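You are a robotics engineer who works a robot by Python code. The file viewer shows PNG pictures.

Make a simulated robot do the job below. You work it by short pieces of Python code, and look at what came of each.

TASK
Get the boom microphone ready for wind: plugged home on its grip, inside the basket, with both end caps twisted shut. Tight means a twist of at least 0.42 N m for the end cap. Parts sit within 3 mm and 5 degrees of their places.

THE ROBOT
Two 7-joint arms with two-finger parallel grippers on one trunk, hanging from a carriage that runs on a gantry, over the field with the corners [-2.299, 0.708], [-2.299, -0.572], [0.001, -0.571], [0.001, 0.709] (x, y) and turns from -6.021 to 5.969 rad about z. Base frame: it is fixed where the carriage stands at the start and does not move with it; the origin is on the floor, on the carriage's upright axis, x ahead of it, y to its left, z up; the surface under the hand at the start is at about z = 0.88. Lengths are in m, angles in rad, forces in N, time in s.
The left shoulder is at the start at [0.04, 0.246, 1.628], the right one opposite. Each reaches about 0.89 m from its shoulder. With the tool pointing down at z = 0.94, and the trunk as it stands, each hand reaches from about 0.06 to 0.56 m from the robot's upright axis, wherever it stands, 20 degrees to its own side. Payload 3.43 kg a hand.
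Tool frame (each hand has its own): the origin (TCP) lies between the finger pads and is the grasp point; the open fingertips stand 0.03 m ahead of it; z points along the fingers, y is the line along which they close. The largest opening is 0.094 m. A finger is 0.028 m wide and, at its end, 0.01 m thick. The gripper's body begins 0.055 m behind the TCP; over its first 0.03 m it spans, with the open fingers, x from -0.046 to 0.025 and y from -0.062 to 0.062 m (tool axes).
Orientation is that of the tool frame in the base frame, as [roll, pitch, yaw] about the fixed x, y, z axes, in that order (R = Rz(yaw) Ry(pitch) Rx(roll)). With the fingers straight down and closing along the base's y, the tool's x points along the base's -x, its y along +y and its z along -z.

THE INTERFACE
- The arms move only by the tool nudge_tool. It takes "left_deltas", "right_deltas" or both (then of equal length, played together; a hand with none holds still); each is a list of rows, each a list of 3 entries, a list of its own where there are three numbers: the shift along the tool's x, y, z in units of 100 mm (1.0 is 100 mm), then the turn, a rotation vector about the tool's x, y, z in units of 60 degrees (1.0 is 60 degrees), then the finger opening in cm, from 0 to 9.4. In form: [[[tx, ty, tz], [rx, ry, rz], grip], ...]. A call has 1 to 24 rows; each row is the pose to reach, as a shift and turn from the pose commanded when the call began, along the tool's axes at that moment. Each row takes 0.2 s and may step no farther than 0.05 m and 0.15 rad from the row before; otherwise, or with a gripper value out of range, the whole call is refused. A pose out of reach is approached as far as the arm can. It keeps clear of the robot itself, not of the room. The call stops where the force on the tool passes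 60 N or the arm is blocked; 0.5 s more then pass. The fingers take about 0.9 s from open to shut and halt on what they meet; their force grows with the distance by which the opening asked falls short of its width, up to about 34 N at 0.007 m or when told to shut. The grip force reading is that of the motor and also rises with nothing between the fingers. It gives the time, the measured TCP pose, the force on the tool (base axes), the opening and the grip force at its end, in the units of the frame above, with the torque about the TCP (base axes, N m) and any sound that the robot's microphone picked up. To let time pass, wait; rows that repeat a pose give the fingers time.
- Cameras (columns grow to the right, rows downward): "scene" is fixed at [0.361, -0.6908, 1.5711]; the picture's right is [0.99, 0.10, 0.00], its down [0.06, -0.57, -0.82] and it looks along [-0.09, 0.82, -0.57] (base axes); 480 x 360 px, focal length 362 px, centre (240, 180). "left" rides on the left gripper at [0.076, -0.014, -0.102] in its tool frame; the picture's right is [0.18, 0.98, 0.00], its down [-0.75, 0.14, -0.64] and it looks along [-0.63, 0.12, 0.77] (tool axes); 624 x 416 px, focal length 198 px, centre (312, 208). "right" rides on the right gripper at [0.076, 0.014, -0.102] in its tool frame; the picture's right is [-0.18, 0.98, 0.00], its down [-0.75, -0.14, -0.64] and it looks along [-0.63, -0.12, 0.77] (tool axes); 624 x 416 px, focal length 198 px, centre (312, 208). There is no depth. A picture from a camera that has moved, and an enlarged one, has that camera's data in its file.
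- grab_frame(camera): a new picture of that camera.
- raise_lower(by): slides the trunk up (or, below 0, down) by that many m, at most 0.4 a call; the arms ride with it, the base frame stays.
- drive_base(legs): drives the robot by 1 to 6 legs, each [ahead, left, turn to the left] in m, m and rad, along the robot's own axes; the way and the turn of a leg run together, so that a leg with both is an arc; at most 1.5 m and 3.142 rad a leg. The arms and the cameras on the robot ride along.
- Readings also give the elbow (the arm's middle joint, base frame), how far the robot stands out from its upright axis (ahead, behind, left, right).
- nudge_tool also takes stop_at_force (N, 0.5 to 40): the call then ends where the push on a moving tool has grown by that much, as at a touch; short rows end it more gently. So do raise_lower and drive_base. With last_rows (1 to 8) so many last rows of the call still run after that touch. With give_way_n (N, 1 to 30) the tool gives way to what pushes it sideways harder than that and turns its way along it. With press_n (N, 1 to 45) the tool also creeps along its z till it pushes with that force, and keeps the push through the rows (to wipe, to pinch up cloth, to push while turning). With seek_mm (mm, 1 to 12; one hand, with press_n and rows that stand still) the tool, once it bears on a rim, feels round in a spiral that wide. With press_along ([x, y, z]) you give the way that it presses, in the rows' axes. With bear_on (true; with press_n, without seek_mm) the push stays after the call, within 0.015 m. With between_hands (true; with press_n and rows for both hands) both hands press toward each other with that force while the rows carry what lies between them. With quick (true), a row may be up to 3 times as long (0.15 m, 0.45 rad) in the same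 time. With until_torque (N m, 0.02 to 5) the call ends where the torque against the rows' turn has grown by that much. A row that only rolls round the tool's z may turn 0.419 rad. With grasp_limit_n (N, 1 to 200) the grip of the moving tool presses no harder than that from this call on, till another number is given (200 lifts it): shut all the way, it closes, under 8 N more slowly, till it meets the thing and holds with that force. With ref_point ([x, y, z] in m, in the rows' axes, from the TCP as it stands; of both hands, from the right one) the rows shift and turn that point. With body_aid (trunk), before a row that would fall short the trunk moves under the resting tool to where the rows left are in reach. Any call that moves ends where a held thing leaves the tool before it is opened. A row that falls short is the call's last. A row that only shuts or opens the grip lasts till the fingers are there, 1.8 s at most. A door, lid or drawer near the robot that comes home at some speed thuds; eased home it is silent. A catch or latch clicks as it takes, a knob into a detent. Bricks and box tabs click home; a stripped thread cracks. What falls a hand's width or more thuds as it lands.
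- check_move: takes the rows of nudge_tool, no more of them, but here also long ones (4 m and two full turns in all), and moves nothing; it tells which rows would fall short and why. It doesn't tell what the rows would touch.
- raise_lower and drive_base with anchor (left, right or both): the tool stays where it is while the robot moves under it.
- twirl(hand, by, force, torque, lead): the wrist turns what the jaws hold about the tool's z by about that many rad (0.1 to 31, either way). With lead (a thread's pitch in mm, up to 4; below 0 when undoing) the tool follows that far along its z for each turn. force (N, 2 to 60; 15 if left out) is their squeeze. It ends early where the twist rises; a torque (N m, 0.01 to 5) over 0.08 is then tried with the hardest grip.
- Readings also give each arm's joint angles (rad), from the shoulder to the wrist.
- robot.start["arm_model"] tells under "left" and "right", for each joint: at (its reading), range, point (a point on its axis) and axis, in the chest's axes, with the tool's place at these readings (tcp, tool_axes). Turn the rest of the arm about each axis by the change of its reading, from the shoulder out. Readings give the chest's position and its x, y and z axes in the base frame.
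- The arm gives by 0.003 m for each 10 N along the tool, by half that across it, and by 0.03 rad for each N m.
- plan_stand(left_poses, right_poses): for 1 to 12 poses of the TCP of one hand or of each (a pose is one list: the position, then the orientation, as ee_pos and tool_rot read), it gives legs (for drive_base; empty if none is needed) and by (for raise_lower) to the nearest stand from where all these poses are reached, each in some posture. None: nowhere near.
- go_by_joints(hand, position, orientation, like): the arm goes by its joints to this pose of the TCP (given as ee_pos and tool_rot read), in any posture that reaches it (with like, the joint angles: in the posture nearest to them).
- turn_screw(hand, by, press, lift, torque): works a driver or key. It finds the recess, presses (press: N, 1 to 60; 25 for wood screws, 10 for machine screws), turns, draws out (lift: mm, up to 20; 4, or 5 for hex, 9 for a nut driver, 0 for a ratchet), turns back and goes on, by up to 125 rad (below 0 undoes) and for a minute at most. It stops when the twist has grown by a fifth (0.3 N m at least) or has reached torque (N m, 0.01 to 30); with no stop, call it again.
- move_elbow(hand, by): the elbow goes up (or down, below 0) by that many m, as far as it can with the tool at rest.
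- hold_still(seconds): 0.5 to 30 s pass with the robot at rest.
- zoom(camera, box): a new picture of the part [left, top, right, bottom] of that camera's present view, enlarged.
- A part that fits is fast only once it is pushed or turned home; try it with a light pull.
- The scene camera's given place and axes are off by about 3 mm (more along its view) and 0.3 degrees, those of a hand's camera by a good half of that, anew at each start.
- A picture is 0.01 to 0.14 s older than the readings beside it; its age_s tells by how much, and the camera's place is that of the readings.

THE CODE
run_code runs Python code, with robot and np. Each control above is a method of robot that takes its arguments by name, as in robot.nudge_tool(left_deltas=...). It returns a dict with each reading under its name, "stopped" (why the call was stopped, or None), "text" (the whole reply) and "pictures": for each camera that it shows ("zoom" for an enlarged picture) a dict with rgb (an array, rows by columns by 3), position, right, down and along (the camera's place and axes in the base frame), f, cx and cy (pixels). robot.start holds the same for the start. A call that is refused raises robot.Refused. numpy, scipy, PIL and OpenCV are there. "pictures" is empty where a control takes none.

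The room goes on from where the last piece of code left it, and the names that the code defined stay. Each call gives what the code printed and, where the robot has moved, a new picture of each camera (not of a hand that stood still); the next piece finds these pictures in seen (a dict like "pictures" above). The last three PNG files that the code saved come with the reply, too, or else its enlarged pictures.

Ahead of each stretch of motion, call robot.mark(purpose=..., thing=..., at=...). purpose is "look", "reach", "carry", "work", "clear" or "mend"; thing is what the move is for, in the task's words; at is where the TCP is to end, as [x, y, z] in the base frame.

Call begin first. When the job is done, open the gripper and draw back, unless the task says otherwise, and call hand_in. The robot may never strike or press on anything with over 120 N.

Request:
begin()

```text
The code runs in /workdir/runs/start0.
t: 0.0
left_ee_pos: [0.5332, 0.3174, 1.1824]
left_tool_rot: [-3.141, 0.0, -3.141]
left_ft_force: [0.6, -0.4, 1.0]
left_torque: [0.01, 0.0, -0.02]
left_finger_gap: 0.0942
left_finger_force: 0.1
left_joint angles: [0.403, 0.173, -0.187, 1.368, 0.937, -1.859, -0.81]
left_elbow: [0.2016, 0.2986, 1.3307]
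right_ee_pos: [0.6213, -0.1592, 1.2522]
right_tool_rot: [-3.141, -0.001, -3.141]
right_ft_force: [0.0, -0.1, -0.8]
right_torque: [0.04, -0.03, 0.02]
right_finger_gap: 0.0939
right_finger_force: 0.1
right_joint angles: [0.651, -0.105, -0.054, 1.173, -0.194, -1.834, 0.293]
right_elbow: [0.2696, -0.2074, 1.3787]
trunk travel left (down, up): [-0.781, 0.0]
robot x, y, heading: [0.0015, -0.0013, 0.005]
stands out: [0.669, 0.094, 0.381, 0.309]
chest position: [0.0006, 0.0007, 1.6278]
chest axes: [[1.0, 0.0, 0.0], [0.0, 1.0, 0.0], [0.0, 0.0, 1.0]]
at 0 s; pictures: scene, right, left
```

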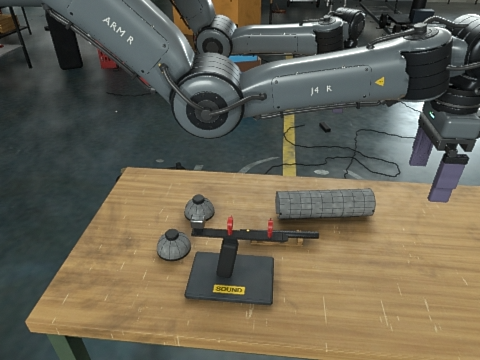

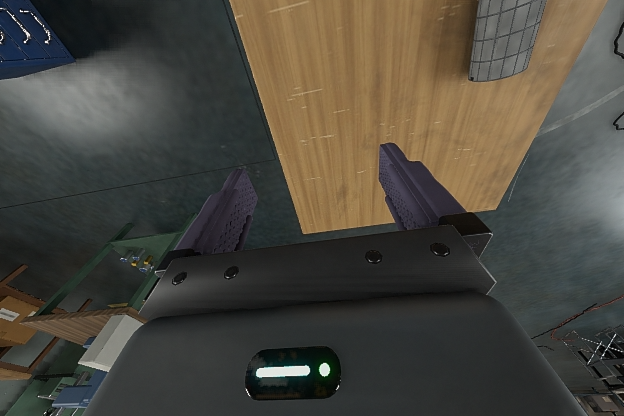

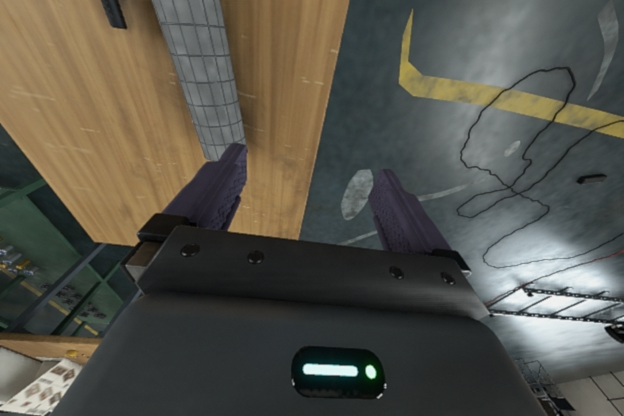

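```python
from PIL import Image
import json
print({k:(v if k!='pictures' else None) for k,v in robot.start.items() if k not in('text',)})
def save(p,name): Image.fromarray(p['rgb']).save(name)
z=robot.zoom(camera='scene',box=[145,180,385,315]); p=z['pictures']['zoom']; save(p,'z1.png'); print({k:v for k,v in p.items() if k!='rgb'},p['rgb'].shape)
z=robot.zoom(camera='scene',box=[180,195,270,265]); p=z['pictures']['zoom']; save(p,'z2.png')
z=robot.zoom(camera='scene',box=[245,195,335,265]); p=z['pictures']['zoom']; save(p,'z3.png')
```

```text
{'stopped': None, 't': 0.0, 'left_ee_pos': [0.5332, 0.3174, 1.1824], 'left_tool_rot': [-3.141, 0.0, -3.141], 'left_ft_force': [0.6, -0.4, 1.0], 'left_torque': [0.01, 0.0, -0.02], 'left_finger_gap': 0.0942, 'left_finger_force': 0.1, 'left_joint angles': [0.403, 0.173, -0.187, 1.368, 0.937, -1.859, -0.81], 'left_elbow': [0.2016, 0.2986, 1.3307], 'right_ee_pos': [0.6213, -0.1592, 1.2522], 'right_tool_rot': [-3.141, -0.001, -3.141], 'right_ft_force': [0.0, -0.1, -0.8], 'right_torque': [0.04, -0.03, 0.02], 'right_finger_gap': 0.0939, 'right_finger_force': 0.1, 'right_joint angles': [0.651, -0.105, -0.054, 1.173, -0.194, -1.834, 0.293], 'right_elbow': [0.2696, -0.2074, 1.3787], 'trunk travel left (down, up)': [-0.781, 0.0], 'robot x, y, heading': [0.0015, -0.0013, 0.005], 'stands out': [0.669, 0.094, 0.381, 0.309], 'chest position': [0.0006, 0.0007, 1.6278], 'chest axes': [[1.0, 0.0, 0.0], [0.0, 1.0, 0.0], [0.0, 0.0, 1.0]], 'pictures': None, 'arm_model': {'left': {'at': [0.40404, 0.17314, -0.18675, 1.36886, 0.93777, -1.85843, -0.81036], 'range': [[-1.15192, 2.96706], [-0.40143, 2.56563], [-2.56563, 2.56563], [0.03491, 2.51327], [-1.46608, 1.46608], [-2.00713, 2.00713], [-3.00197, 3.00197]], 'point': [[0.04, 0.1732, 0.0], [0.04, 0.2462, 0.0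], [0.0794, 0.2637, -0.092], [0.1998, 0.2988, -0.2957], [0.482, 0.2643, -0.2782], [0.5336, 0.3186, -0.256], [0.5336, 0.3186, -0.311]], 'axis': [[0.0, -1.0, 0.0], [0.9195, 0.0, 0.3931], [-0.3872, -0.1723, 0.9057], [-0.1042, -0.9679, -0.2287], [-0.1955, -0.2055, 0.9589], [0.7245, -0.6892, 0.0], [0.0, 0.0001, 1.0]], 'slides': [False, False, False, False, False, False, False], 'tcp': [0.5336, 0.3186, -0.446], 'tool_axes': [[-1.0, -0.0001, 0.0], [-0.0001, 1.0, -0.0001], [0.0, -0.0001, -1.0]]}, 'right': {'at': [0.65136, -0.10472, -0.05445, 1.17373, -0.19286, -1.83521, 0.29322], 'range': [[-1.15192, 2.96706], [-0.40143, 2.56563], [-2.56563, 2.56563], [0.03491, 2.51327], [-1.46608, 1.46608], [-2.00713, 2.00713], [-3.00197, 3.00197]], 'point': [[0.04, -0.1732, 0.0], [0.04, -0.2462, 0.0], [0.1013, -0.2356, -0.0804], [0.269, -0.2091, -0.2489], [0.5492, -0.1811, -0.2065], [0.6214, -0.1593, -0.186], [0.6214, -0.1593, -0.241]], 'axis': [[0.0, -1.0, 0.0], [-0.7953, 0.0, -0.6062], [0.6029, 0.1046, -0.7909], [0.1065, -0.993, -0.0501], [0.2502, 0.0755, -0.9652], [0.2891, -0.9573, 0.0], [0.0, 0.0, -1.0]], 'slides': [False, False, False, False, False, False, False], 'tcp': [0.6214, -0.1593, -0.376], 'tool_axes': [[-1.0, 0.0, 0.0], [0.0, 1.0, 0.0], [0.0, 0.0, -1.0]]}}}
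{'position': array([ 0.361 , -0.6908,  1.5711]), 'right': array([0.9946, 0.1036, 0.    ]), 'down': array([ 0.0592, -0.5681, -0.8208]), 'along': array([-0.085 ,  0.8164, -0.5711]), 'f': 724.6, 'cx': 190.0, 'cy': 45.0, 'age_s': 0.1} (360, 480, 3)
at 0 s; pictures: z1.png, z2.png, z3.png
```

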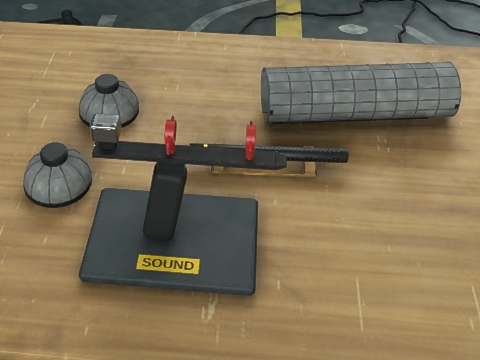

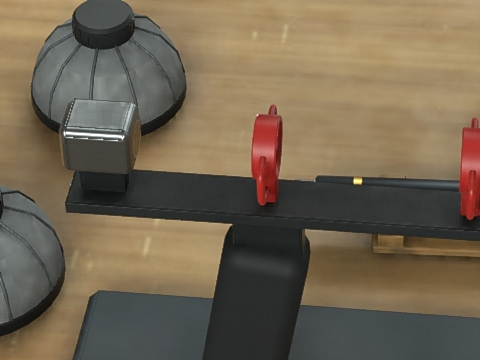

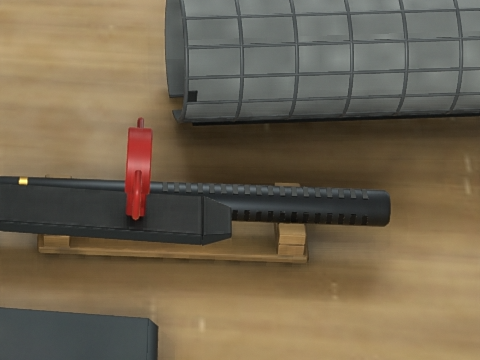

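```python
def zs(cam,box,name,scale=2):
    z=robot.zoom(camera=cam,box=box); p=z['pictures']['zoom']
    im=Image.fromarray(p['rgb']); im=im.resize((im.width*scale,im.height*scale),Image.LANCZOS); im.save(name)
    q=dict(p); q['f']=p['f']*scale; q['cx']=p['cx']*scale; q['cy']=p['cy']*scale; q['rgb']=np.array(im)
    print(name,q['f'],q['cx'],q['cy'],im.size)
    return q
A1=zs('scene',[150,190,230,270],'a1.png')
A2=zs('scene',[265,178,385,228],'a2.png')
A3=zs('scene',[185,205,265,265],'a3.png')
```

```text
a1.png 3260.6 930.0 -90.0 (960, 720)
a2.png 2898.4 -200.0 176.0 (960, 720)
a3.png 4347.6 660.0 -300.0 (960, 720)
at 0 s; pictures: a1.png, a2.png, a3.png
```

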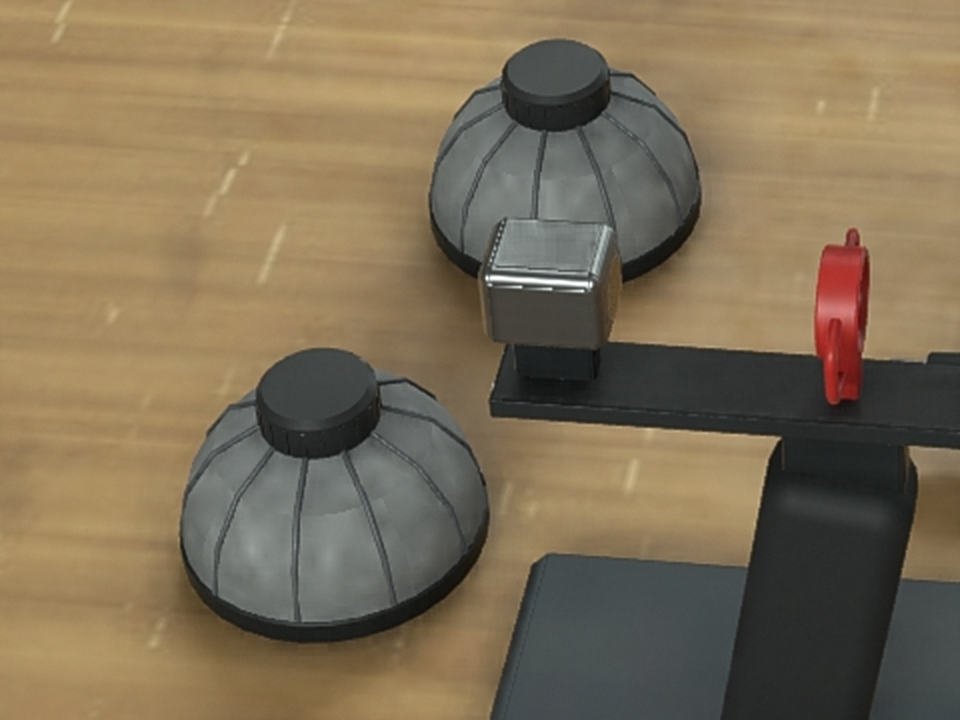

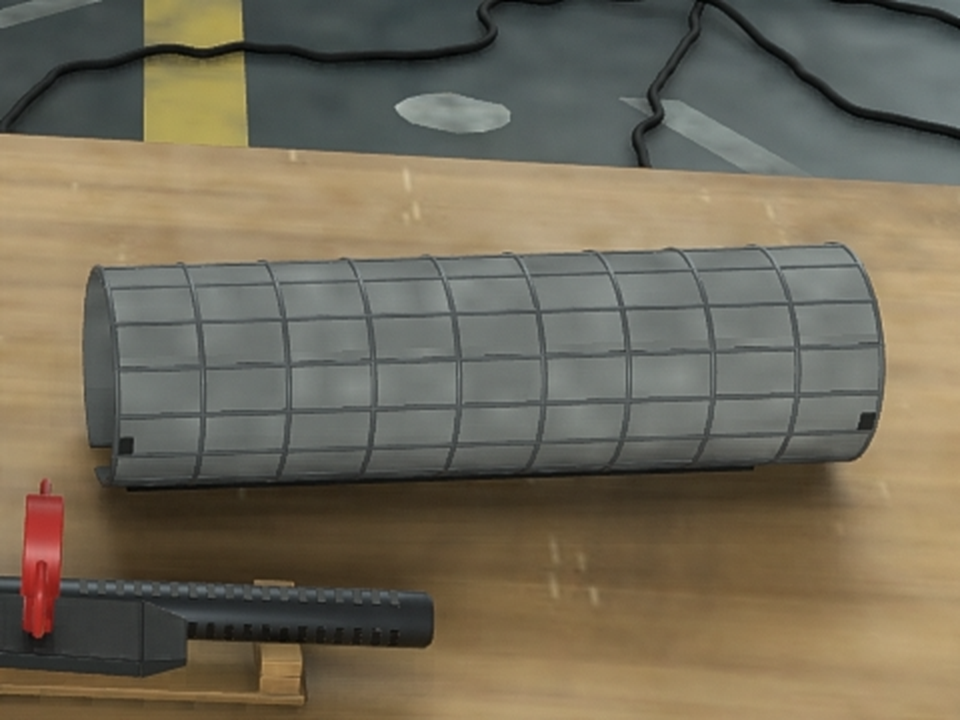

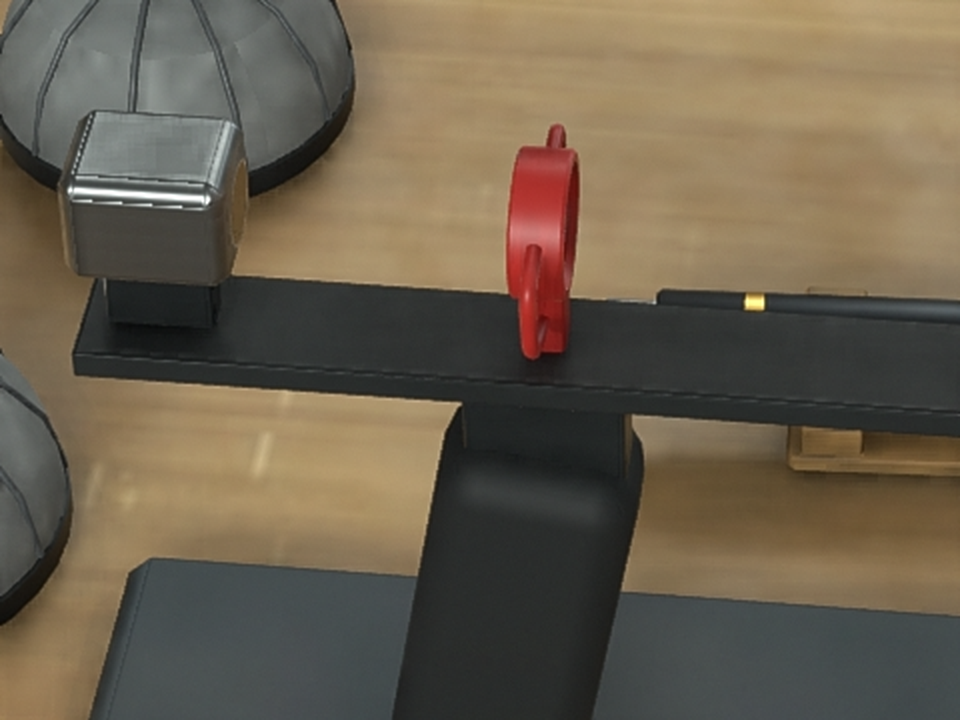

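```python
def ray(p,u,v):
    d=np.array(p['along'])+np.array(p['right'])*(u-p['cx'])/p['f']+np.array(p['down'])*(v-p['cy'])/p['f']
    return np.array(p['position']),d/np.linalg.norm(d)
def onz(p,u,v,z):
    o,d=ray(p,u,v); return o+d*(z-o[2])/d[2]
def ony(p,u,v,y):
    o,d=ray(p,u,v); return o+d*(y-o[1])/d[1]
def proj(p,X):
    X=np.array(X,float)-np.array(p['position'])
    z=X@np.array(p['along']); return np.stack([p['cx']+p['f']*(X@np.array(p['right']))/z,p['cy']+p['f']*(X@np.array(p['down']))/z],-1)
def tri(obs):
    A=np.zeros((3,3));b=np.zeros(3)
    for p,u,v in obs:
        o,d=ray(p,u,v);M=np.eye(3)-np.outer(d,d);A+=M;b+=M@o
    X=np.linalg.solve(A,b)
    return X,[np.round(proj(p,X)-[u,v],1) for p,u,v in obs]
np.set_printoptions(precision=4,suppress=True)
S=robot.start['pictures']['scene']
for n,(u,v) in dict(tl=(124,168),bl=(27,322),base_fl=(185,296),base_fr=(272,303),base_br=(274,258),base_bl=(195,252)).items(): print(n,onz(S,u,v,0.88))
print('cap1',onz(A1,335,540,0.885),'cap2',onz(A1,565,205,0.885))
print('basket',onz(A2,100,375,0.925),onz(A2,860,350,0.925))
print('mic end',onz(A2,432,620,0.91),onz(A3,657,312,0.91))
L0=robot.start['pictures']['left'];R0=robot.start['pictures']['right']
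B1=zs('left',[70,0,270,170],'b1.png')
B2=zs('right',[430,0,590,110],'b2.png')
B3=zs('scene',[235,215,325,255],'b3.png')
```

```text
tl [-0.1541  0.3283  0.88  ]
bl [-0.1395 -0.2783  0.88  ]
base_fl [ 0.1811 -0.178   0.88  ]
base_fr [ 0.3797 -0.1762  0.88  ]
base_br [ 0.3805 -0.0404  0.88  ]
base_bl [ 0.1758 -0.0407  0.88  ]
cap1 [ 0.1212 -0.0442  0.885 ] cap2 [0.158  0.1102 0.885 ]
basket [0.3837 0.1207 0.925 ] [0.655  0.1634 0.925 ]
mic end [0.4947 0.0226 0.91  ] [0.2865 0.0182 0.91  ]
b1.png 968.6 1319.0 1018.0 (1248, 832)
b2.png 1496.8 -873.6 1573.2 (1248, 832)
b3.png 3864.4 53.4 -226.6 (960, 720)
at 0 s; pictures: b1.png, b2.png, b3.png
```

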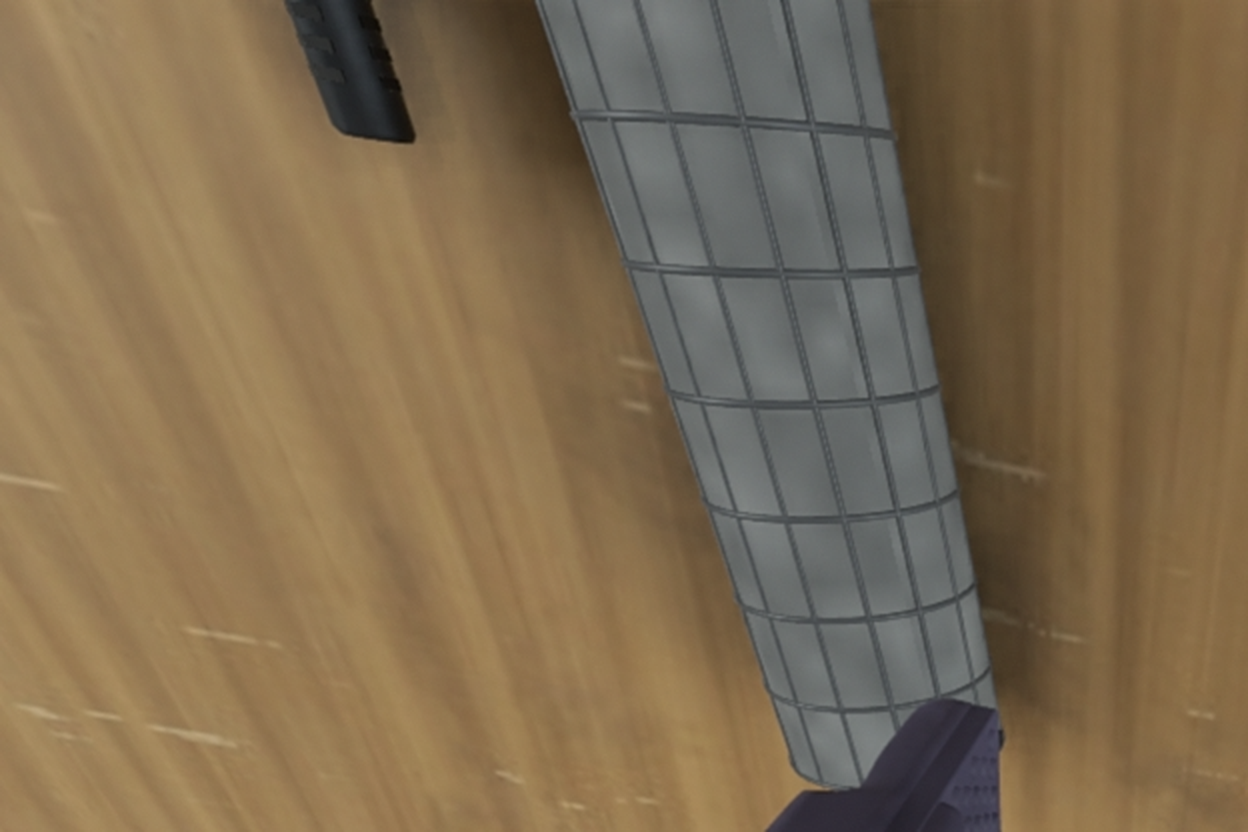

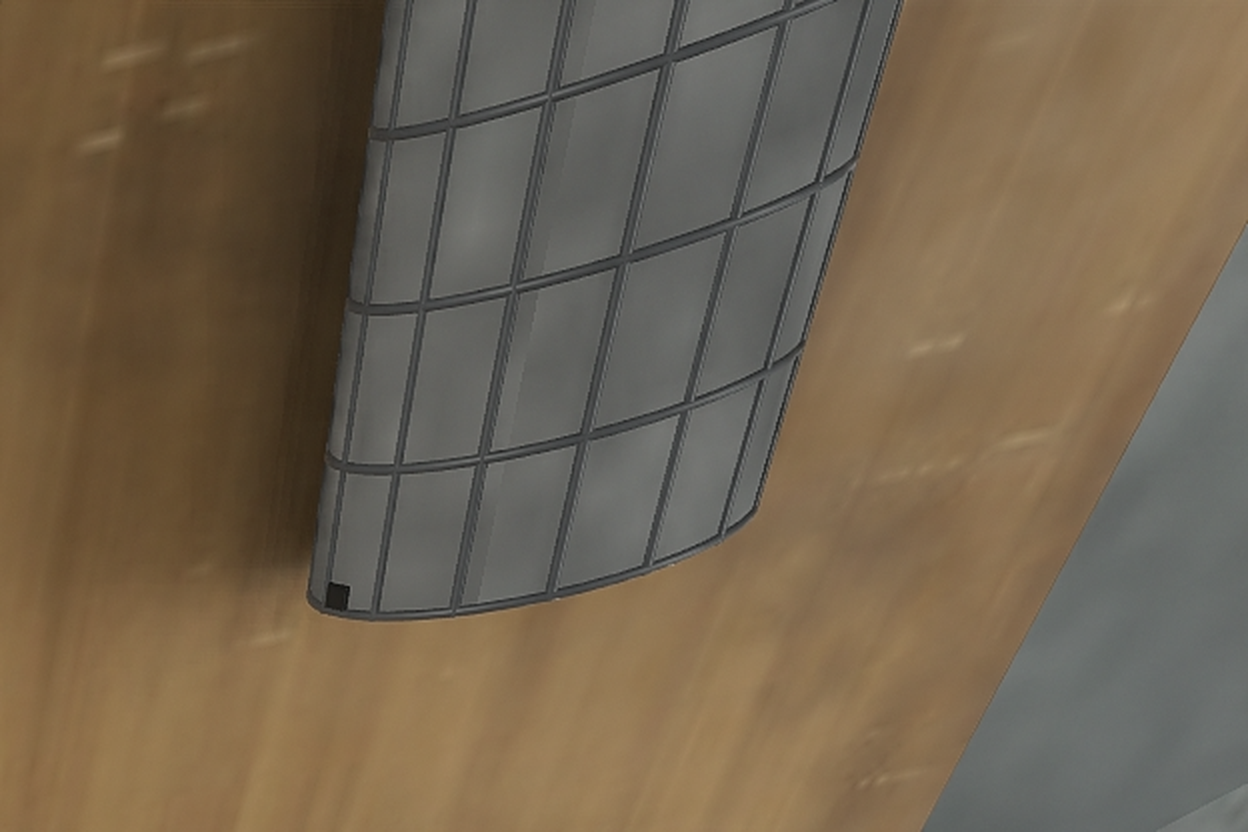

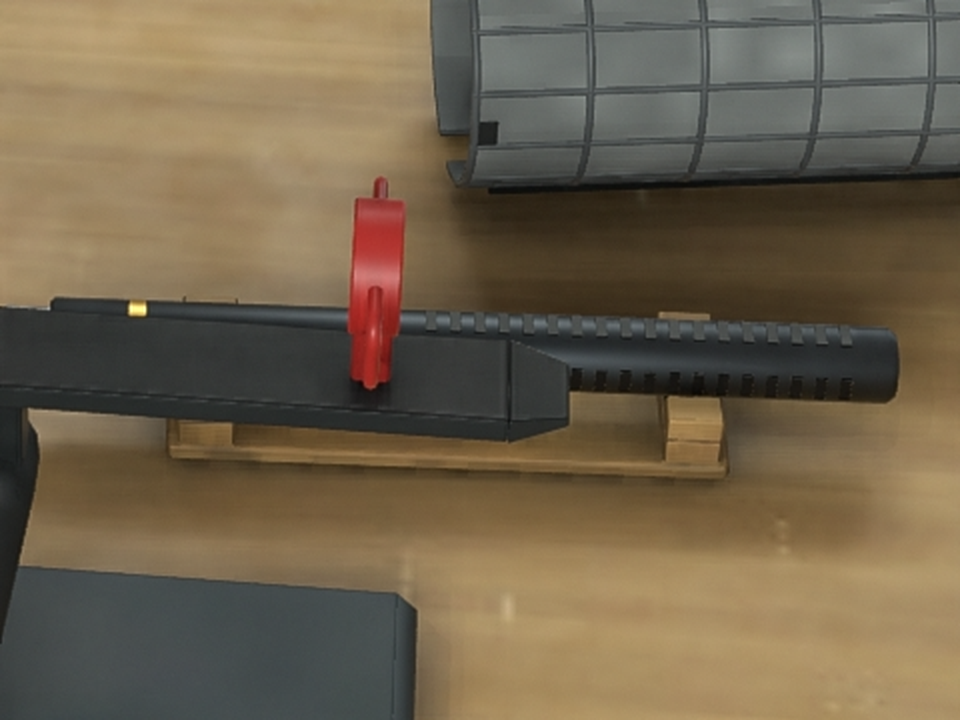

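```python
C1=zs('scene',[180,245,280,310],'c1.png')
print('marks on the table', tri([(A2,553,550),(B1,637,363),(B2,134,55)]))
print('mark', tri([(A2,555,585),(B1,637,406),(B2,99,142)]))
print('lug', tri([(A2,867,421),(B2,338,597)]))
print('mic end', tri([(B3,895,365),(B1,375,135)]))
for y in(-0.105,-0.115,-0.125):
    print(y,'ring1',ony(A3,543,225,y),'ring2',ony(B3,378,272,y),'sock',ony(A3,238,200,y),'rail tip',ony(B3,568,380,y),'rail rear',ony(A3,88,314,y))
```

```text
c1.png 3478.0 576.0 -576.0 (960, 720)
marks on the table (array([0.5425, 0.0821, 0.8894]), [array([-1.3,  4.4]), array([-1.9,  2.8]), array([ 9.7, -5.1])])
mark (array([0.5524, 0.0776, 0.8821]), [array([24., -4.]), array([  3. , -12.7]), array([ -4.1, -21.7])])
lug (array([0.6559, 0.1444, 0.9082]), [array([-3.7, -1.1]), array([-3.4,  6.2])])
mic end (array([0.4948, 0.0299, 0.9033]), [array([-4.1, -0.3]), array([0.9, 4.6])])
-0.105 ring1 [ 0.2787 -0.105   1.0441] ring2 [ 0.3658 -0.105   1.0436] sock [ 0.2229 -0.105   1.045 ] rail tip [ 0.4059 -0.105   1.0178] rail rear [ 0.1928 -0.105   1.0141]
-0.115 ring1 [ 0.2801 -0.115   1.0531] ring2 [ 0.3657 -0.115   1.0526] sock [ 0.2252 -0.115   1.054 ] rail tip [ 0.4051 -0.115   1.0272] rail rear [ 0.1956 -0.115   1.0236]
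-0.125 ring1 [ 0.2815 -0.125   1.0621] ring2 [ 0.3657 -0.125   1.0616] sock [ 0.2276 -0.125   1.063 ] rail tip [ 0.4043 -0.125   1.0367] rail rear [ 0.1985 -0.125   1.0331]
at 0 s; pictures: c1.png
```

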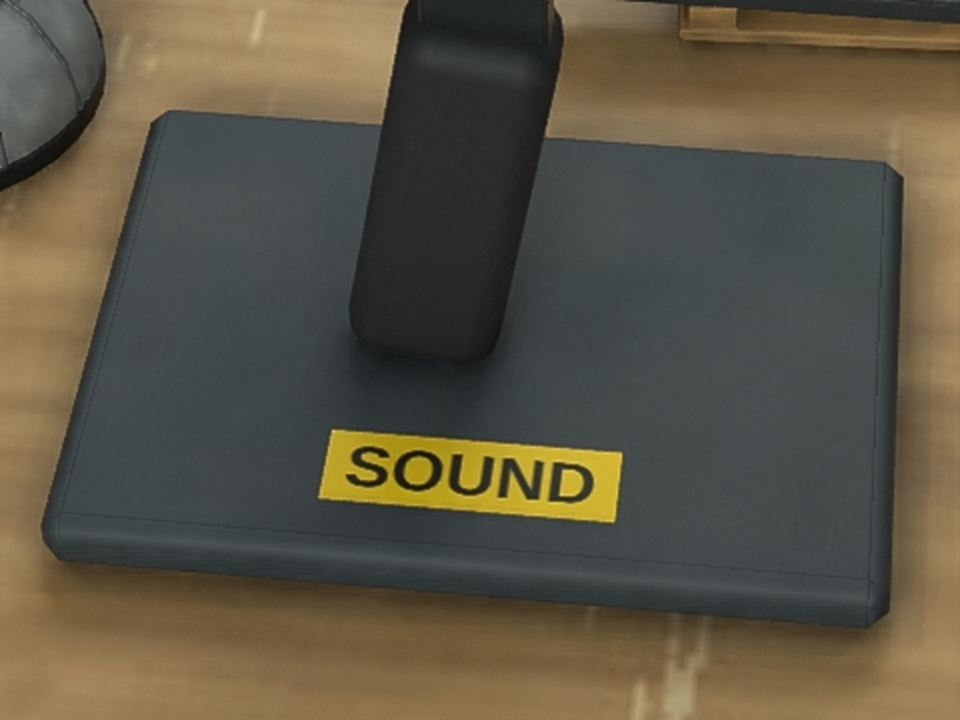

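```python
from scipy.optimize import least_squares
def fitcyl(obs,x0,fix_level=True):
    def res(q):
        P=np.array([0.5,q[0],q[1]]);a=np.array([np.cos(q[2]),np.sin(q[2]),0 if fix_level else q[4]]);a/=np.linalg.norm(a)
        r=[]
        for p,u,v in obs:
            o,d=ray(p,u,v);n=np.cross(d,a);n/=np.linalg.norm(n);r.append(abs((P-o)@n)-q[3])
        return r
    s=least_squares(res,x0);return s.x,s.fun*1000
print(fitcyl([(A2,140,266),(A2,790,247),(A2,150,485),(A2,820,461),(B1,540,0),(B1,785,745),(B1,869,0),(B1,994,690),(B2,384,0),(B2,312,580),(B2,903,0),(B2,760,495)],[0.14,0.925,0.15,0.04]))
print(fitcyl([(B3,60,298),(B3,330,309),(B3,870,328),(B3,870,402),(B3,600,392),(B1,286,0),(B1,330,120),(B1,373,0),(B1,414,130)],[0.03,0.905,0.0,0.01]))
for z in (0.88,0.885):
  print([onz(C1,*uv,z) for uv in [(55,560),(875,628)]])
print([onz(C1,*uv,0.894) for uv in [(62,515),(868,580),(885,162),(170,110)]])
for k in ('left','right'): print(k,robot.start['pictures'][k]['position'])
```

```text
(array([0.148 , 0.9206, 0.164 , 0.0393]), array([-2.3668, -4.0033,  2.0894,  3.0792, -0.95  ,  2.6587,  0.4698,
       -2.452 , -2.9908, -2.7763,  4.1004,  3.1417]))
(array([0.0306, 0.9026, 0.051 , 0.0093]), array([ 0.0202, -0.2916, -0.1709, -0.2082, -0.2166,  0.0154,  0.4211,
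        0.6262, -0.1955]))
[array([ 0.1842, -0.1841,  0.88  ]), array([ 0.378 , -0.1828,  0.88  ])]
[array([ 0.1855, -0.1877,  0.885 ]), array([ 0.3778, -0.1865,  0.885 ])]
[array([ 0.1866, -0.1818,  0.894 ]), array([ 0.3756, -0.1803,  0.894 ]), array([ 0.3755, -0.0502,  0.894 ]), array([ 0.186 , -0.0513,  0.894 ])]
left [0.459  0.304  1.2845]
right [ 0.5459 -0.1451  1.3541]
at 0 s; pictures: none, as the robot has not moved
```

```python
from scipy.spatial.transform import Rotation as Rot
AM=robot.start['arm_model']
def fk(h,q,base=(0,0,0),cz=1.6278,pts=False):
    m=AM[h];R=np.eye(3);t=np.zeros(3);P=[]
    for i in range(7):
        p=np.array(m['point'][i]);a=np.array(m['axis'][i]);a=a/np.linalg.norm(a)
        P.append(R@p+t)
        Ri=Rot.from_rotvec(a*(q[i]-m['at'][i])).as_matrix()
        t=R@(p-Ri@p)+t;R=R@Ri
    X=R@np.array(m['tcp'])+t;Rt=R@np.array(m['tool_axes']).T
    Rb=Rot.from_euler('z',base[2]).as_matrix();tb=np.array([base[0],base[1],cz])
    if pts: return [Rb@p+tb for p in P]
    return Rb@X+tb,Rb@Rt
def ik(h,X,R,q0,base=(0,0,0),cz=1.6278,w=0.002,marg=0.03):
    rg=np.array(AM[h]['range']);q0=np.array(q0)
    def res(q):
        x,r=fk(h,q,base,cz)
        return np.r_[x-X,0.3*Rot.from_matrix(r@R.T).as_rotvec(),w*(q-q0)]
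    s=least_squares(res,np.clip(q0,rg[:,0]+marg+1e-3,rg[:,1]-marg-1e-3),bounds=(rg[:,0]+marg,rg[:,1]-marg),max_nfev=60)
    return s.x,np.linalg.norm(s.fun[:6])
def Rzx(z,x):
    z=np.array(z,float);z/=np.linalg.norm(z);x=np.array(x,float);x=x-z*(x@z);x/=np.linalg.norm(x);return np.c_[x,np.cross(z,x),z]
def rpy(R): return Rot.from_matrix(R).as_euler('xyz').tolist()
qL=robot.start['left_joint angles'];qR=robot.start['right_joint angles']
print(fk('left',qL),fk('right',qR))
Rf=Rzx([-1,0,0],[0,0,1]);Rr=Rzx([1,0,0],[0,0,1])
for h in('left','right'):
    for nm,P in (('front',[[0.53,-0.115,1.053]+rpy(Rf),[0.57,-0.115,1.053]+rpy(Rf)]),('rear',[[0.11,-0.115,1.053]+rpy(Rr),[0.07,-0.115,1.053]+rpy(Rr)])):
        r=robot.plan_stand(**{h+'_poses':P});print(h,nm,r['text'])
```

```text
(array([0.5329, 0.3184, 1.181 ]), array([[-1.    ,  0.0004, -0.0025],
       [ 0.0004,  1.    , -0.0003],
       [ 0.0025, -0.0003, -1.    ]])) (array([ 0.6214, -0.1591,  1.2513]), array([[-1.    , -0.0012,  0.0001],
       [-0.0012,  1.    ,  0.0005],
       [-0.0001,  0.0005, -1.    ]]))
solution.py:74: UserWarning: Gimbal lock detected. Setting third angle to zero since it is not possible to uniquely determine all angles.
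left front legs: [[0.0, 0.075, 0.0], [0.0, 0.0, -1.571]]
by: -0.4
left rear legs: []
by: -0.3
right front legs: [[0.0, 0.075, 0.0], [0.0, 0.0, 1.571]]
by: -0.5
right rear legs: []
by: -0.1
at 0 s; pictures: scene
```

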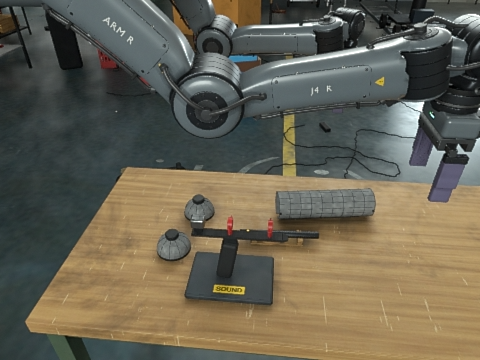

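```python
import warnings,time;warnings.filterwarnings('ignore')
# fast FK
def rod(a,t):
    K=np.array([[0,-a[2],a[1]],[a[2],0,-a[0]],[-a[1],a[0],0]]);return np.eye(3)+np.sin(t)*K+(1-np.cos(t))*K@K
MM={h:dict(p=np.array(AM[h]['point']),a=np.array(AM[h]['axis'])/np.linalg.norm(AM[h]['axis'],axis=1)[:,None],at=np.array(AM[h]['at']),tcp=np.array(AM[h]['tcp']),T=np.array(AM[h]['tool_axes']).T,rg=np.array(AM[h]['range'])) for h in AM}
def fkj(h,q):
    m=MM[h];R=np.eye(3);t=np.zeros(3);P=np.zeros((7,3));A=np.zeros((7,3))
    for i in range(7):
        p=m['p'][i];P[i]=R@p+t;A[i]=R@m['a'][i]
        Ri=rod(m['a'][i],q[i]-m['at'][i]);t=R@(p-Ri@p)+t;R=R@Ri
    X=R@m['tcp']+t;return X,R@m['T'],np.vstack([np.cross(A,X-P).T,A.T]),P
def logR(R):
    c=np.clip((np.trace(R)-1)/2,-1,1);t=np.arccos(c);v=np.array([R[2,1]-R[1,2],R[0,2]-R[2,0],R[1,0]-R[0,1]])
    if t<1e-6:return v/2
    if t>3.1:return Rot.from_matrix(R).as_rotvec()
    return v*t/(2*np.sin(t))
def ik2(h,X,R,q0,base,cz,it=60,k=0.15,free7=False):
    Rb=rod([0,0,1],base[2]);X=Rb.T@(np.array(X)-[base[0],base[1],cz]);R=Rb.T@R
    rg=MM[h]['rg'].copy()
    if free7: rg[6]=[-20,20]
    q=np.array(q0,float)
    for i in range(it):
        x,r,J,P=fkj(h,q);e=np.r_[X-x,0.3*logR(R@r.T)];J[3:]*=0.3
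        lo=np.maximum(q-rg[:,0],1e-3);hi=np.maximum(rg[:,1]-q,1e-3)
        g=np.exp(-lo/0.2)-np.exp(-hi/0.2)
        Ji=J.T@np.linalg.inv(J@J.T+1e-4*np.eye(6))
        dq=Ji@e+(np.eye(7)-Ji@J)@g*(k if i<it-5 else 0)
        n=np.abs(dq).max()
        if n>0.3:dq*=0.3/n
        q=np.clip(q+dq,rg[:,0],rg[:,1])
    x,r,J,P=fkj(h,q);e=np.linalg.norm(np.r_[X-x,0.3*logR(R@r.T)])
    return q,e,min((q-rg[:,0]).min(),(rg[:,1]-q).min()),(P@Rb.T+[base[0],base[1],cz])
Rd0=Rzx([0,0,-1],[-1,0,0]);Rd1=Rzx([0,0,-1],[1,0,0])
LP=[('micG',[0.475,0.03,0.915],Rd0),('mic0',[0.6,-0.115,1.06],Rd0),('mic1',[0.41,-0.115,1.06],Rd0),('basG',[0.52,0.15,0.93],Rd0),('capG',[0.158,0.11,0.97],Rd0),('front',[0.53,-0.115,1.053],Rf),('front0',[0.57,-0.115,1.053],Rf)]
t0=time.time()
for hd in(-1.57,-1.2):
 for y0 in(0.05,0.15,0.25,0.35):
  for cz in (1.2,1.3,1.4):
    o=[]
    for n,X,R in LP:
        b=[ik2('left',X,R,q0,(0,y0,hd),cz,it=40,free7=True) for q0 in ([0.8,0.9,-0.5,1.3,0,-1.2,0],)]
        q,e,m,P=b[0];o.append('%s %s'%(n,'%.2f'%m if e<0.002 else 'X%.0f'%(e*1000)))
    print(hd,y0,cz,' | '.join(o))
print(time.time()-t0)
```

```text
-1.57 0.05 1.2 micG X131 | mic0 X378 | mic1 X553 | basG X189 | capG X281 | front X776 | front0 X657
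-1.57 0.05 1.3 micG X18 | mic0 X200 | mic1 X181 | basG X45 | capG X142 | front X626 | front0 X534
-1.57 0.05 1.4 micG 0.08 | mic0 X70 | mic1 X47 | basG 0.14 | capG 0.01 | front X442 | front0 X384
-1.57 0.15 1.2 micG X141 | mic0 X299 | mic1 X511 | basG X193 | capG X571 | front X632 | front0 X551
-1.57 0.15 1.3 micG X18 | mic0 X170 | mic1 X244 | basG X43 | capG X215 | front X509 | front0 X447
-1.57 0.15 1.4 micG 0.23 | mic0 X58 | mic1 X79 | basG 0.14 | capG X35 | front X368 | front0 X319
-1.57 0.25 1.2 micG X166 | mic0 X223 | mic1 X412 | basG X196 | capG X203 | front X487 | front0 X454
-1.57 0.25 1.3 micG X26 | mic0 X127 | mic1 X210 | basG X42 | capG X136 | front X392 | front0 X348
-1.57 0.25 1.4 micG 0.20 | mic0 X34 | mic1 X73 | basG 0.16 | capG 0.00 | front X247 | front0 X170
-1.57 0.35 1.2 micG X143 | mic0 X146 | mic1 X254 | basG X184 | capG X214 | front X364 | front0 X215
-1.57 0.35 1.3 micG X25 | mic0 X73 | mic1 X146 | basG X43 | capG X64 | front X193 | front0 X152
-1.57 0.35 1.4 micG 0.19 | mic0 0.01 | mic1 X46 | basG 0.15 | capG 0.12 | front X100 | front0 X130
-1.2 0.05 1.2 micG X138 | mic0 X302 | mic1 X512 | basG X194 | capG X576 | front X640 | front0 X558
-1.2 0.05 1.3 micG X14 | mic0 X171 | mic1 X238 | basG X40 | capG X222 | front X518 | front0 X454
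-1.2 0.05 1.4 micG 0.25 | mic0 X58 | mic1 X77 | basG 0.18 | capG X33 | front X375 | front0 X313
-1.2 0.15 1.2 micG X165 | mic0 X227 | mic1 X428 | basG X195 | capG X221 | front X508 | front0 X660
-1.2 0.15 1.3 micG X23 | mic0 X130 | mic1 X214 | basG X40 | capG X146 | front X409 | front0 X368
-1.2 0.15 1.4 micG 0.22 | mic0 X36 | mic1 X74 | basG 0.18 | capG X9 | front X261 | front0 X169
-1.2 0.25 1.2 micG X145 | mic0 X151 | mic1 X262 | basG X184 | capG X197 | front X419 | front0 X233
-1.2 0.25 1.3 micG X25 | mic0 X77 | mic1 X150 | basG X42 | capG X53 | front X210 | front0 X165
-1.2 0.25 1.4 micG 0.20 | mic0 0.00 | mic1 X48 | basG 0.17 | capG 0.14 | front X109 | front0 X131
-1.2 0.35 1.2 micG X108 | mic0 X66 | mic1 X158 | basG X158 | capG X277 | front X106 | front0 X134
-1.2 0.35 1.3 micG X10 | mic0 X9 | mic1 X82 | basG X38 | capG X92 | front X109 | front0 X152
-1.2 0.35 1.4 micG 0.23 | mic0 0.19 | mic1 X5 | basG 0.16 | capG 0.06 | front X112 | front0 X158
3.812145233154297
at 0 s; pictures: none, as the robot has not moved
```

```python
def rodv(a,t):
    K=np.array([[0,-a[2],a[1]],[a[2],0,-a[0]],[-a[1],a[0],0]]);return np.eye(3)+np.sin(t)[:,None,None]*K+(1-np.cos(t))[:,None,None]*(K@K)
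def fkv(h,Q):
    m=MM[h];N=len(Q);R=np.tile(np.eye(3),(N,1,1));t=np.zeros((N,3));P=np.zeros((N,7,3));A=np.zeros((N,7,3))
    for i in range(7):
        p=m['p'][i];P[:,i]=R@p+t;A[:,i]=R@m['a'][i]
        Ri=rodv(m['a'][i],Q[:,i]-m['at'][i]);t=np.einsum('nij,nj->ni',R,p-Ri@p)+t;R=R@Ri
    X=R@m['tcp']+t
    J=np.concatenate([np.cross(A,X[:,None]-P),0.3*A],2).transpose(0,2,1)
    return X,R@m['T'],J,P
def ikm(h,X,R,base,cz,N=40,it=70,seed=0,free7=True,Q0=None):
    Rb=rod([0,0,1],base[2]);X=Rb.T@(np.array(X)-[base[0],base[1],cz]);R=Rb.T@R
    rg=MM[h]['rg'].copy();rs=np.random.RandomState(seed)
    Q=rs.uniform(rg[:,0]*0.8+rg[:,1]*0.2,rg[:,0]*0.2+rg[:,1]*0.8,(N,7)) if Q0 is None else np.array(Q0,float)
    if free7: rg[6]=[-50,50]
    for i in range(it+1):
        x,r,J,P=fkv(h,Q);e=np.c_[X-x,0.3*Rot.from_matrix(R@r.transpose(0,2,1)).as_rotvec()]
        if i==it:break
        lo=Q-rg[:,0];hi=rg[:,1]-Q
        g=np.exp(-lo/0.2)-np.exp(-hi/0.2)
        W=np.clip(np.minimum(lo,hi)/0.1,0.05,1)
        JW=J*W[:,None,:]
        Ji=JW.transpose(0,2,1)@np.linalg.inv(JW@J.transpose(0,2,1)+1e-4*np.eye(6))
        dq=np.einsum('nij,nj->ni',Ji,e)+np.einsum('nij,nj->ni',np.eye(7)-Ji@J,g*W)*(0.2 if i<it-8 else 0)
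        n=np.abs(dq).max(1,keepdims=True);dq*=np.minimum(1,0.3/np.maximum(n,1e-9))
        Q=np.clip(Q+dq,rg[:,0],rg[:,1])
    E=np.linalg.norm(e,axis=1);M=np.minimum(Q-rg[:,0],rg[:,1]-Q).min(1)
    if free7:Q[:,6]=(Q[:,6]+np.pi)%(2*np.pi)-np.pi
    sc=np.where(E<0.002,M,-E);o=np.argsort(-sc)
    return Q[o],sc[o],(P@Rb.T+[base[0],base[1],cz])[o]
t0=time.time()
for hd in(-1.9,-1.57,-1.2):
 for y0 in(-0.1,0.05,0.2,0.35):
    o=[]
    for cz in (1.1,1.2,1.3,1.4,1.5):
        Q,sc,P=ikm('left',[0.55,-0.115,1.053],Rf,(0,y0,hd),cz,N=24,it=50);o.append('%.1f:%.2f'%(cz,sc[0]))
    print(hd,y0,o)
print(time.time()-t0)
Q,sc,P=ikm('left',[0.55,-0.115,1.053],Rf,(0,0.075,-1.57),1.23);print(Q[:5],sc[:5],P[0])
```

```text
-1.9 -0.1 ['1.1:-0.05', '1.2:-0.02', '1.3:-0.03', '1.4:-0.00', '1.5:-0.05']
-1.9 0.05 ['1.1:-0.08', '1.2:-0.03', '1.3:-0.00', '1.4:-0.03', '1.5:-0.04']
-1.9 0.2 ['1.1:-0.02', '1.2:-0.01', '1.3:0.00', '1.4:-0.01', '1.5:-0.07']
-1.9 0.35 ['1.1:0.00', '1.2:-0.01', '1.3:-0.03', '1.4:-0.07', '1.5:-0.08']
-1.57 -0.1 ['1.1:-0.07', '1.2:-0.01', '1.3:0.04', '1.4:0.08', '1.5:0.00']
-1.57 0.05 ['1.1:-0.02', '1.2:0.00', '1.3:0.05', '1.4:0.08', '1.5:-0.01']
-1.57 0.2 ['1.1:0.07', '1.2:0.08', '1.3:0.08', '1.4:0.01', '1.5:-0.04']
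-1.57 0.35 ['1.1:0.03', '1.2:0.00', '1.3:-0.04', '1.4:-0.05', '1.5:-0.08']
-1.2 -0.1 ['1.1:-0.05', '1.2:-0.01', '1.3:0.04', '1.4:0.00', '1.5:-0.01']
-1.2 0.05 ['1.1:0.03', '1.2:0.06', '1.3:0.06', '1.4:0.04', '1.5:-0.05']
-1.2 0.2 ['1.1:0.07', '1.2:0.05', '1.3:0.00', '1.4:-0.06', '1.5:-0.07']
-1.2 0.35 ['1.1:-0.04', '1.2:-0.05', '1.3:-0.06', '1.4:-0.09', '1.5:-0.13']
6.65139627456665
[[ 0.7145  1.9308 -1.5782  1.5429  0.0084  1.9594 -2.4265]
 [ 0.9646  1.935  -1.7593  1.5397  0.1754  1.9664 -2.1914]
 [ 1.0241  1.9372 -1.8016  1.5381  0.2138  1.97   -2.1361]
 [ 1.0456  1.9381 -1.8168  1.5374  0.2275  1.9714 -2.1162]
 [ 1.0577  1.9387 -1.8252  1.5371  0.2351  1.9723 -2.1051]] [0.0478 0.0407 0.0372 0.0357 0.0348] [[ 0.1732  0.0351  1.23  ]
 [ 0.2462  0.0352  1.23  ]
 [ 0.3413  0.0587  1.2571]
 [ 0.5742  0.0947  1.298 ]
 [ 0.7104 -0.0676  1.1076]
 [ 0.74   -0.115   1.053 ]
 [ 0.685  -0.115   1.053 ]]
at 0 s; pictures: none, as the robot has not moved
```

```python
LP=[('left','micG',[0.475,0.03,0.915],Rd0),('left','mic0',[0.62,-0.115,1.06],Rd0),('left','mic1',[0.41,-0.115,1.06],Rd0),('left','basG',[0.52,0.15,0.93],Rd0),('left','capG',[0.158,0.11,0.97],Rd0),('left','capG1',[0.12,-0.04,0.97],Rd0),('left','front',[0.55,-0.115,1.053],Rf),('right','RcapG',[0.12,-0.04,0.97],Rd0),('right','RcapG2',[0.158,0.11,0.97],Rd0),('right','rear',[0.10,-0.115,1.053],Rr)]
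for hd,y0 in((-1.57,0.1),(-1.57,0.2),(-1.57,0.27),(-1.35,0.15)):
  for cz in (1.3,1.38,1.46,1.54,1.62):
    o=[]
    for h,n,X,R in LP:
        Q,sc,P=ikm(h,X,R,(0,y0,hd),cz,N=16,it=45);o.append('%s %.2f'%(n,sc[0]) if sc[0]>=0 else n+' --')
    print(hd,y0,cz,' | '.join(o))
```

```text
-1.57 0.1 1.3 micG 0.10 | mic0 0.50 | mic1 -- | basG 0.24 | capG -- | capG1 -- | front 0.07 | RcapG -- | RcapG2 -- | rear 0.23
-1.57 0.1 1.38 micG 0.26 | mic0 0.51 | mic1 0.00 | basG 0.37 | capG -- | capG1 0.00 | front 0.08 | RcapG 0.02 | RcapG2 0.03 | rear 0.46
-1.57 0.1 1.46 micG 0.49 | mic0 0.67 | mic1 0.16 | basG 0.57 | capG 0.16 | capG1 0.24 | front 0.01 | RcapG 0.24 | RcapG2 0.25 | rear 0.68
-1.57 0.1 1.54 micG 0.75 | mic0 0.83 | mic1 0.35 | basG 0.82 | capG 0.41 | capG1 0.49 | front -- | RcapG 0.43 | RcapG2 0.35 | rear 0.92
-1.57 0.1 1.62 micG 1.06 | mic0 0.90 | mic1 0.59 | basG 0.93 | capG 0.67 | capG1 0.76 | front -- | RcapG 0.39 | RcapG2 0.29 | rear 0.76
-1.57 0.2 1.3 micG 0.19 | mic0 0.51 | mic1 0.18 | basG 0.19 | capG -- | capG1 0.01 | front 0.08 | RcapG 0.10 | RcapG2 -- | rear 0.45
-1.57 0.2 1.38 micG 0.35 | mic0 0.49 | mic1 0.25 | basG 0.33 | capG -- | capG1 0.18 | front 0.03 | RcapG 0.10 | RcapG2 0.03 | rear 0.64
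-1.57 0.2 1.46 micG 0.57 | mic0 0.57 | mic1 0.29 | basG 0.53 | capG 0.16 | capG1 0.33 | front -- | RcapG 0.25 | RcapG2 0.24 | rear 0.86
-1.57 0.2 1.54 micG 0.83 | mic0 0.53 | mic1 0.41 | basG 0.78 | capG 0.40 | capG1 0.53 | front -- | RcapG 0.33 | RcapG2 0.35 | rear 0.84
-1.57 0.2 1.62 micG 1.08 | mic0 0.69 | mic1 0.61 | basG 1.04 | capG 0.67 | capG1 0.77 | front -- | RcapG 0.31 | RcapG2 0.29 | rear 0.66
-1.57 0.27 1.3 micG 0.31 | mic0 0.49 | mic1 0.40 | basG 0.22 | capG -- | capG1 0.20 | front 0.03 | RcapG 0.16 | RcapG2 -- | rear 0.63
-1.57 0.27 1.38 micG 0.47 | mic0 0.47 | mic1 0.16 | basG 0.36 | capG -- | capG1 0.35 | front -- | RcapG 0.16 | RcapG2 0.04 | rear 0.80
-1.57 0.27 1.46 micG 0.68 | mic0 0.42 | mic1 0.21 | basG 0.56 | capG 0.22 | capG1 0.34 | front -- | RcapG 0.26 | RcapG2 0.25 | rear 0.89
-1.57 0.27 1.54 micG 0.91 | mic0 0.48 | mic1 0.37 | basG 0.81 | capG 0.47 | capG1 0.48 | front -- | RcapG 0.25 | RcapG2 0.31 | rear 0.75
-1.57 0.27 1.62 micG 0.97 | mic0 0.66 | mic1 0.56 | basG 1.12 | capG 0.74 | capG1 0.64 | front -- | RcapG 0.23 | RcapG2 0.26 | rear 0.52
-1.35 0.15 1.3 micG 0.19 | mic0 0.44 | mic1 0.09 | basG 0.18 | capG -- | capG1 0.02 | front 0.08 | RcapG 0.16 | RcapG2 -- | rear 0.20
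-1.35 0.15 1.38 micG 0.36 | mic0 0.48 | mic1 0.15 | basG 0.33 | capG -- | capG1 0.19 | front 0.04 | RcapG 0.16 | RcapG2 0.02 | rear 0.43
-1.35 0.15 1.46 micG 0.60 | mic0 0.42 | mic1 0.21 | basG 0.53 | capG 0.17 | capG1 0.33 | front -- | RcapG 0.23 | RcapG2 0.24 | rear 0.67
-1.35 0.15 1.54 micG 0.84 | mic0 0.47 | mic1 0.37 | basG 0.78 | capG 0.41 | capG1 0.52 | front -- | RcapG 0.45 | RcapG2 0.39 | rear 0.93
-1.35 0.15 1.62 micG 0.99 | mic0 0.65 | mic1 0.55 | basG 1.04 | capG 0.67 | capG1 0.81 | front -- | RcapG 0.46 | RcapG2 0.34 | rear 0.86
at 0 s; pictures: none, as the robot has not moved
```

```python
th=-np.pi/2
M=np.array([[np.sin(th),-(1-np.cos(th))],[1-np.cos(th),np.sin(th)]])/th
a,l=np.linalg.solve(M,[-0.003,0.17]);print(a,l)
robot.mark(purpose='reach',thing='microphone',at=[0.475,0.03,0.918])
r=robot.drive_base(legs=[[float(a),float(l),float(th)]]);print(r['text'])
ST=r
```

```text
-0.13587388226775857 0.1311614932873739
t: 4.1
left_ee_pos: [0.3155, -0.3637, 1.182]
left_tool_rot: [-3.141, 0.0, 1.572]
left_ft_force: [-0.7, 0.2, 0.1]
left_torque: [0.01, 0.0, -0.01]
left_finger_gap: 0.0942
left_finger_force: 0.0
left_joint angles: [0.405, 0.175, -0.188, 1.368, 0.937, -1.859, -0.81]
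left_elbow: [0.2941, -0.0297, 1.3333]
right_ee_pos: [-0.1626, -0.4516, 1.2528]
right_tool_rot: [-3.139, 0.0, 1.57]
right_ft_force: [0.5, -0.4, 1.4]
right_torque: [0.02, 0.0, -0.03]
right_finger_gap: 0.0939
right_finger_force: 0.0
right_joint angles: [0.651, -0.105, -0.054, 1.175, -0.194, -1.834, 0.293]
right_elbow: [-0.2142, -0.0982, 1.379]
trunk travel left (down, up): [-0.781, 0.0]
robot x, y, heading: [-0.0046, 0.17, -1.573]
stands out: [0.669, 0.094, 0.38, 0.309]
chest position: [-0.0035, 0.1694, 1.6288]
chest axes: [[0.0002, -1.0, 0.0], [1.0, 0.0002, -0.0002], [0.0002, 0.0, 1.0]]
at 4 s; pictures: scene, right, left
```

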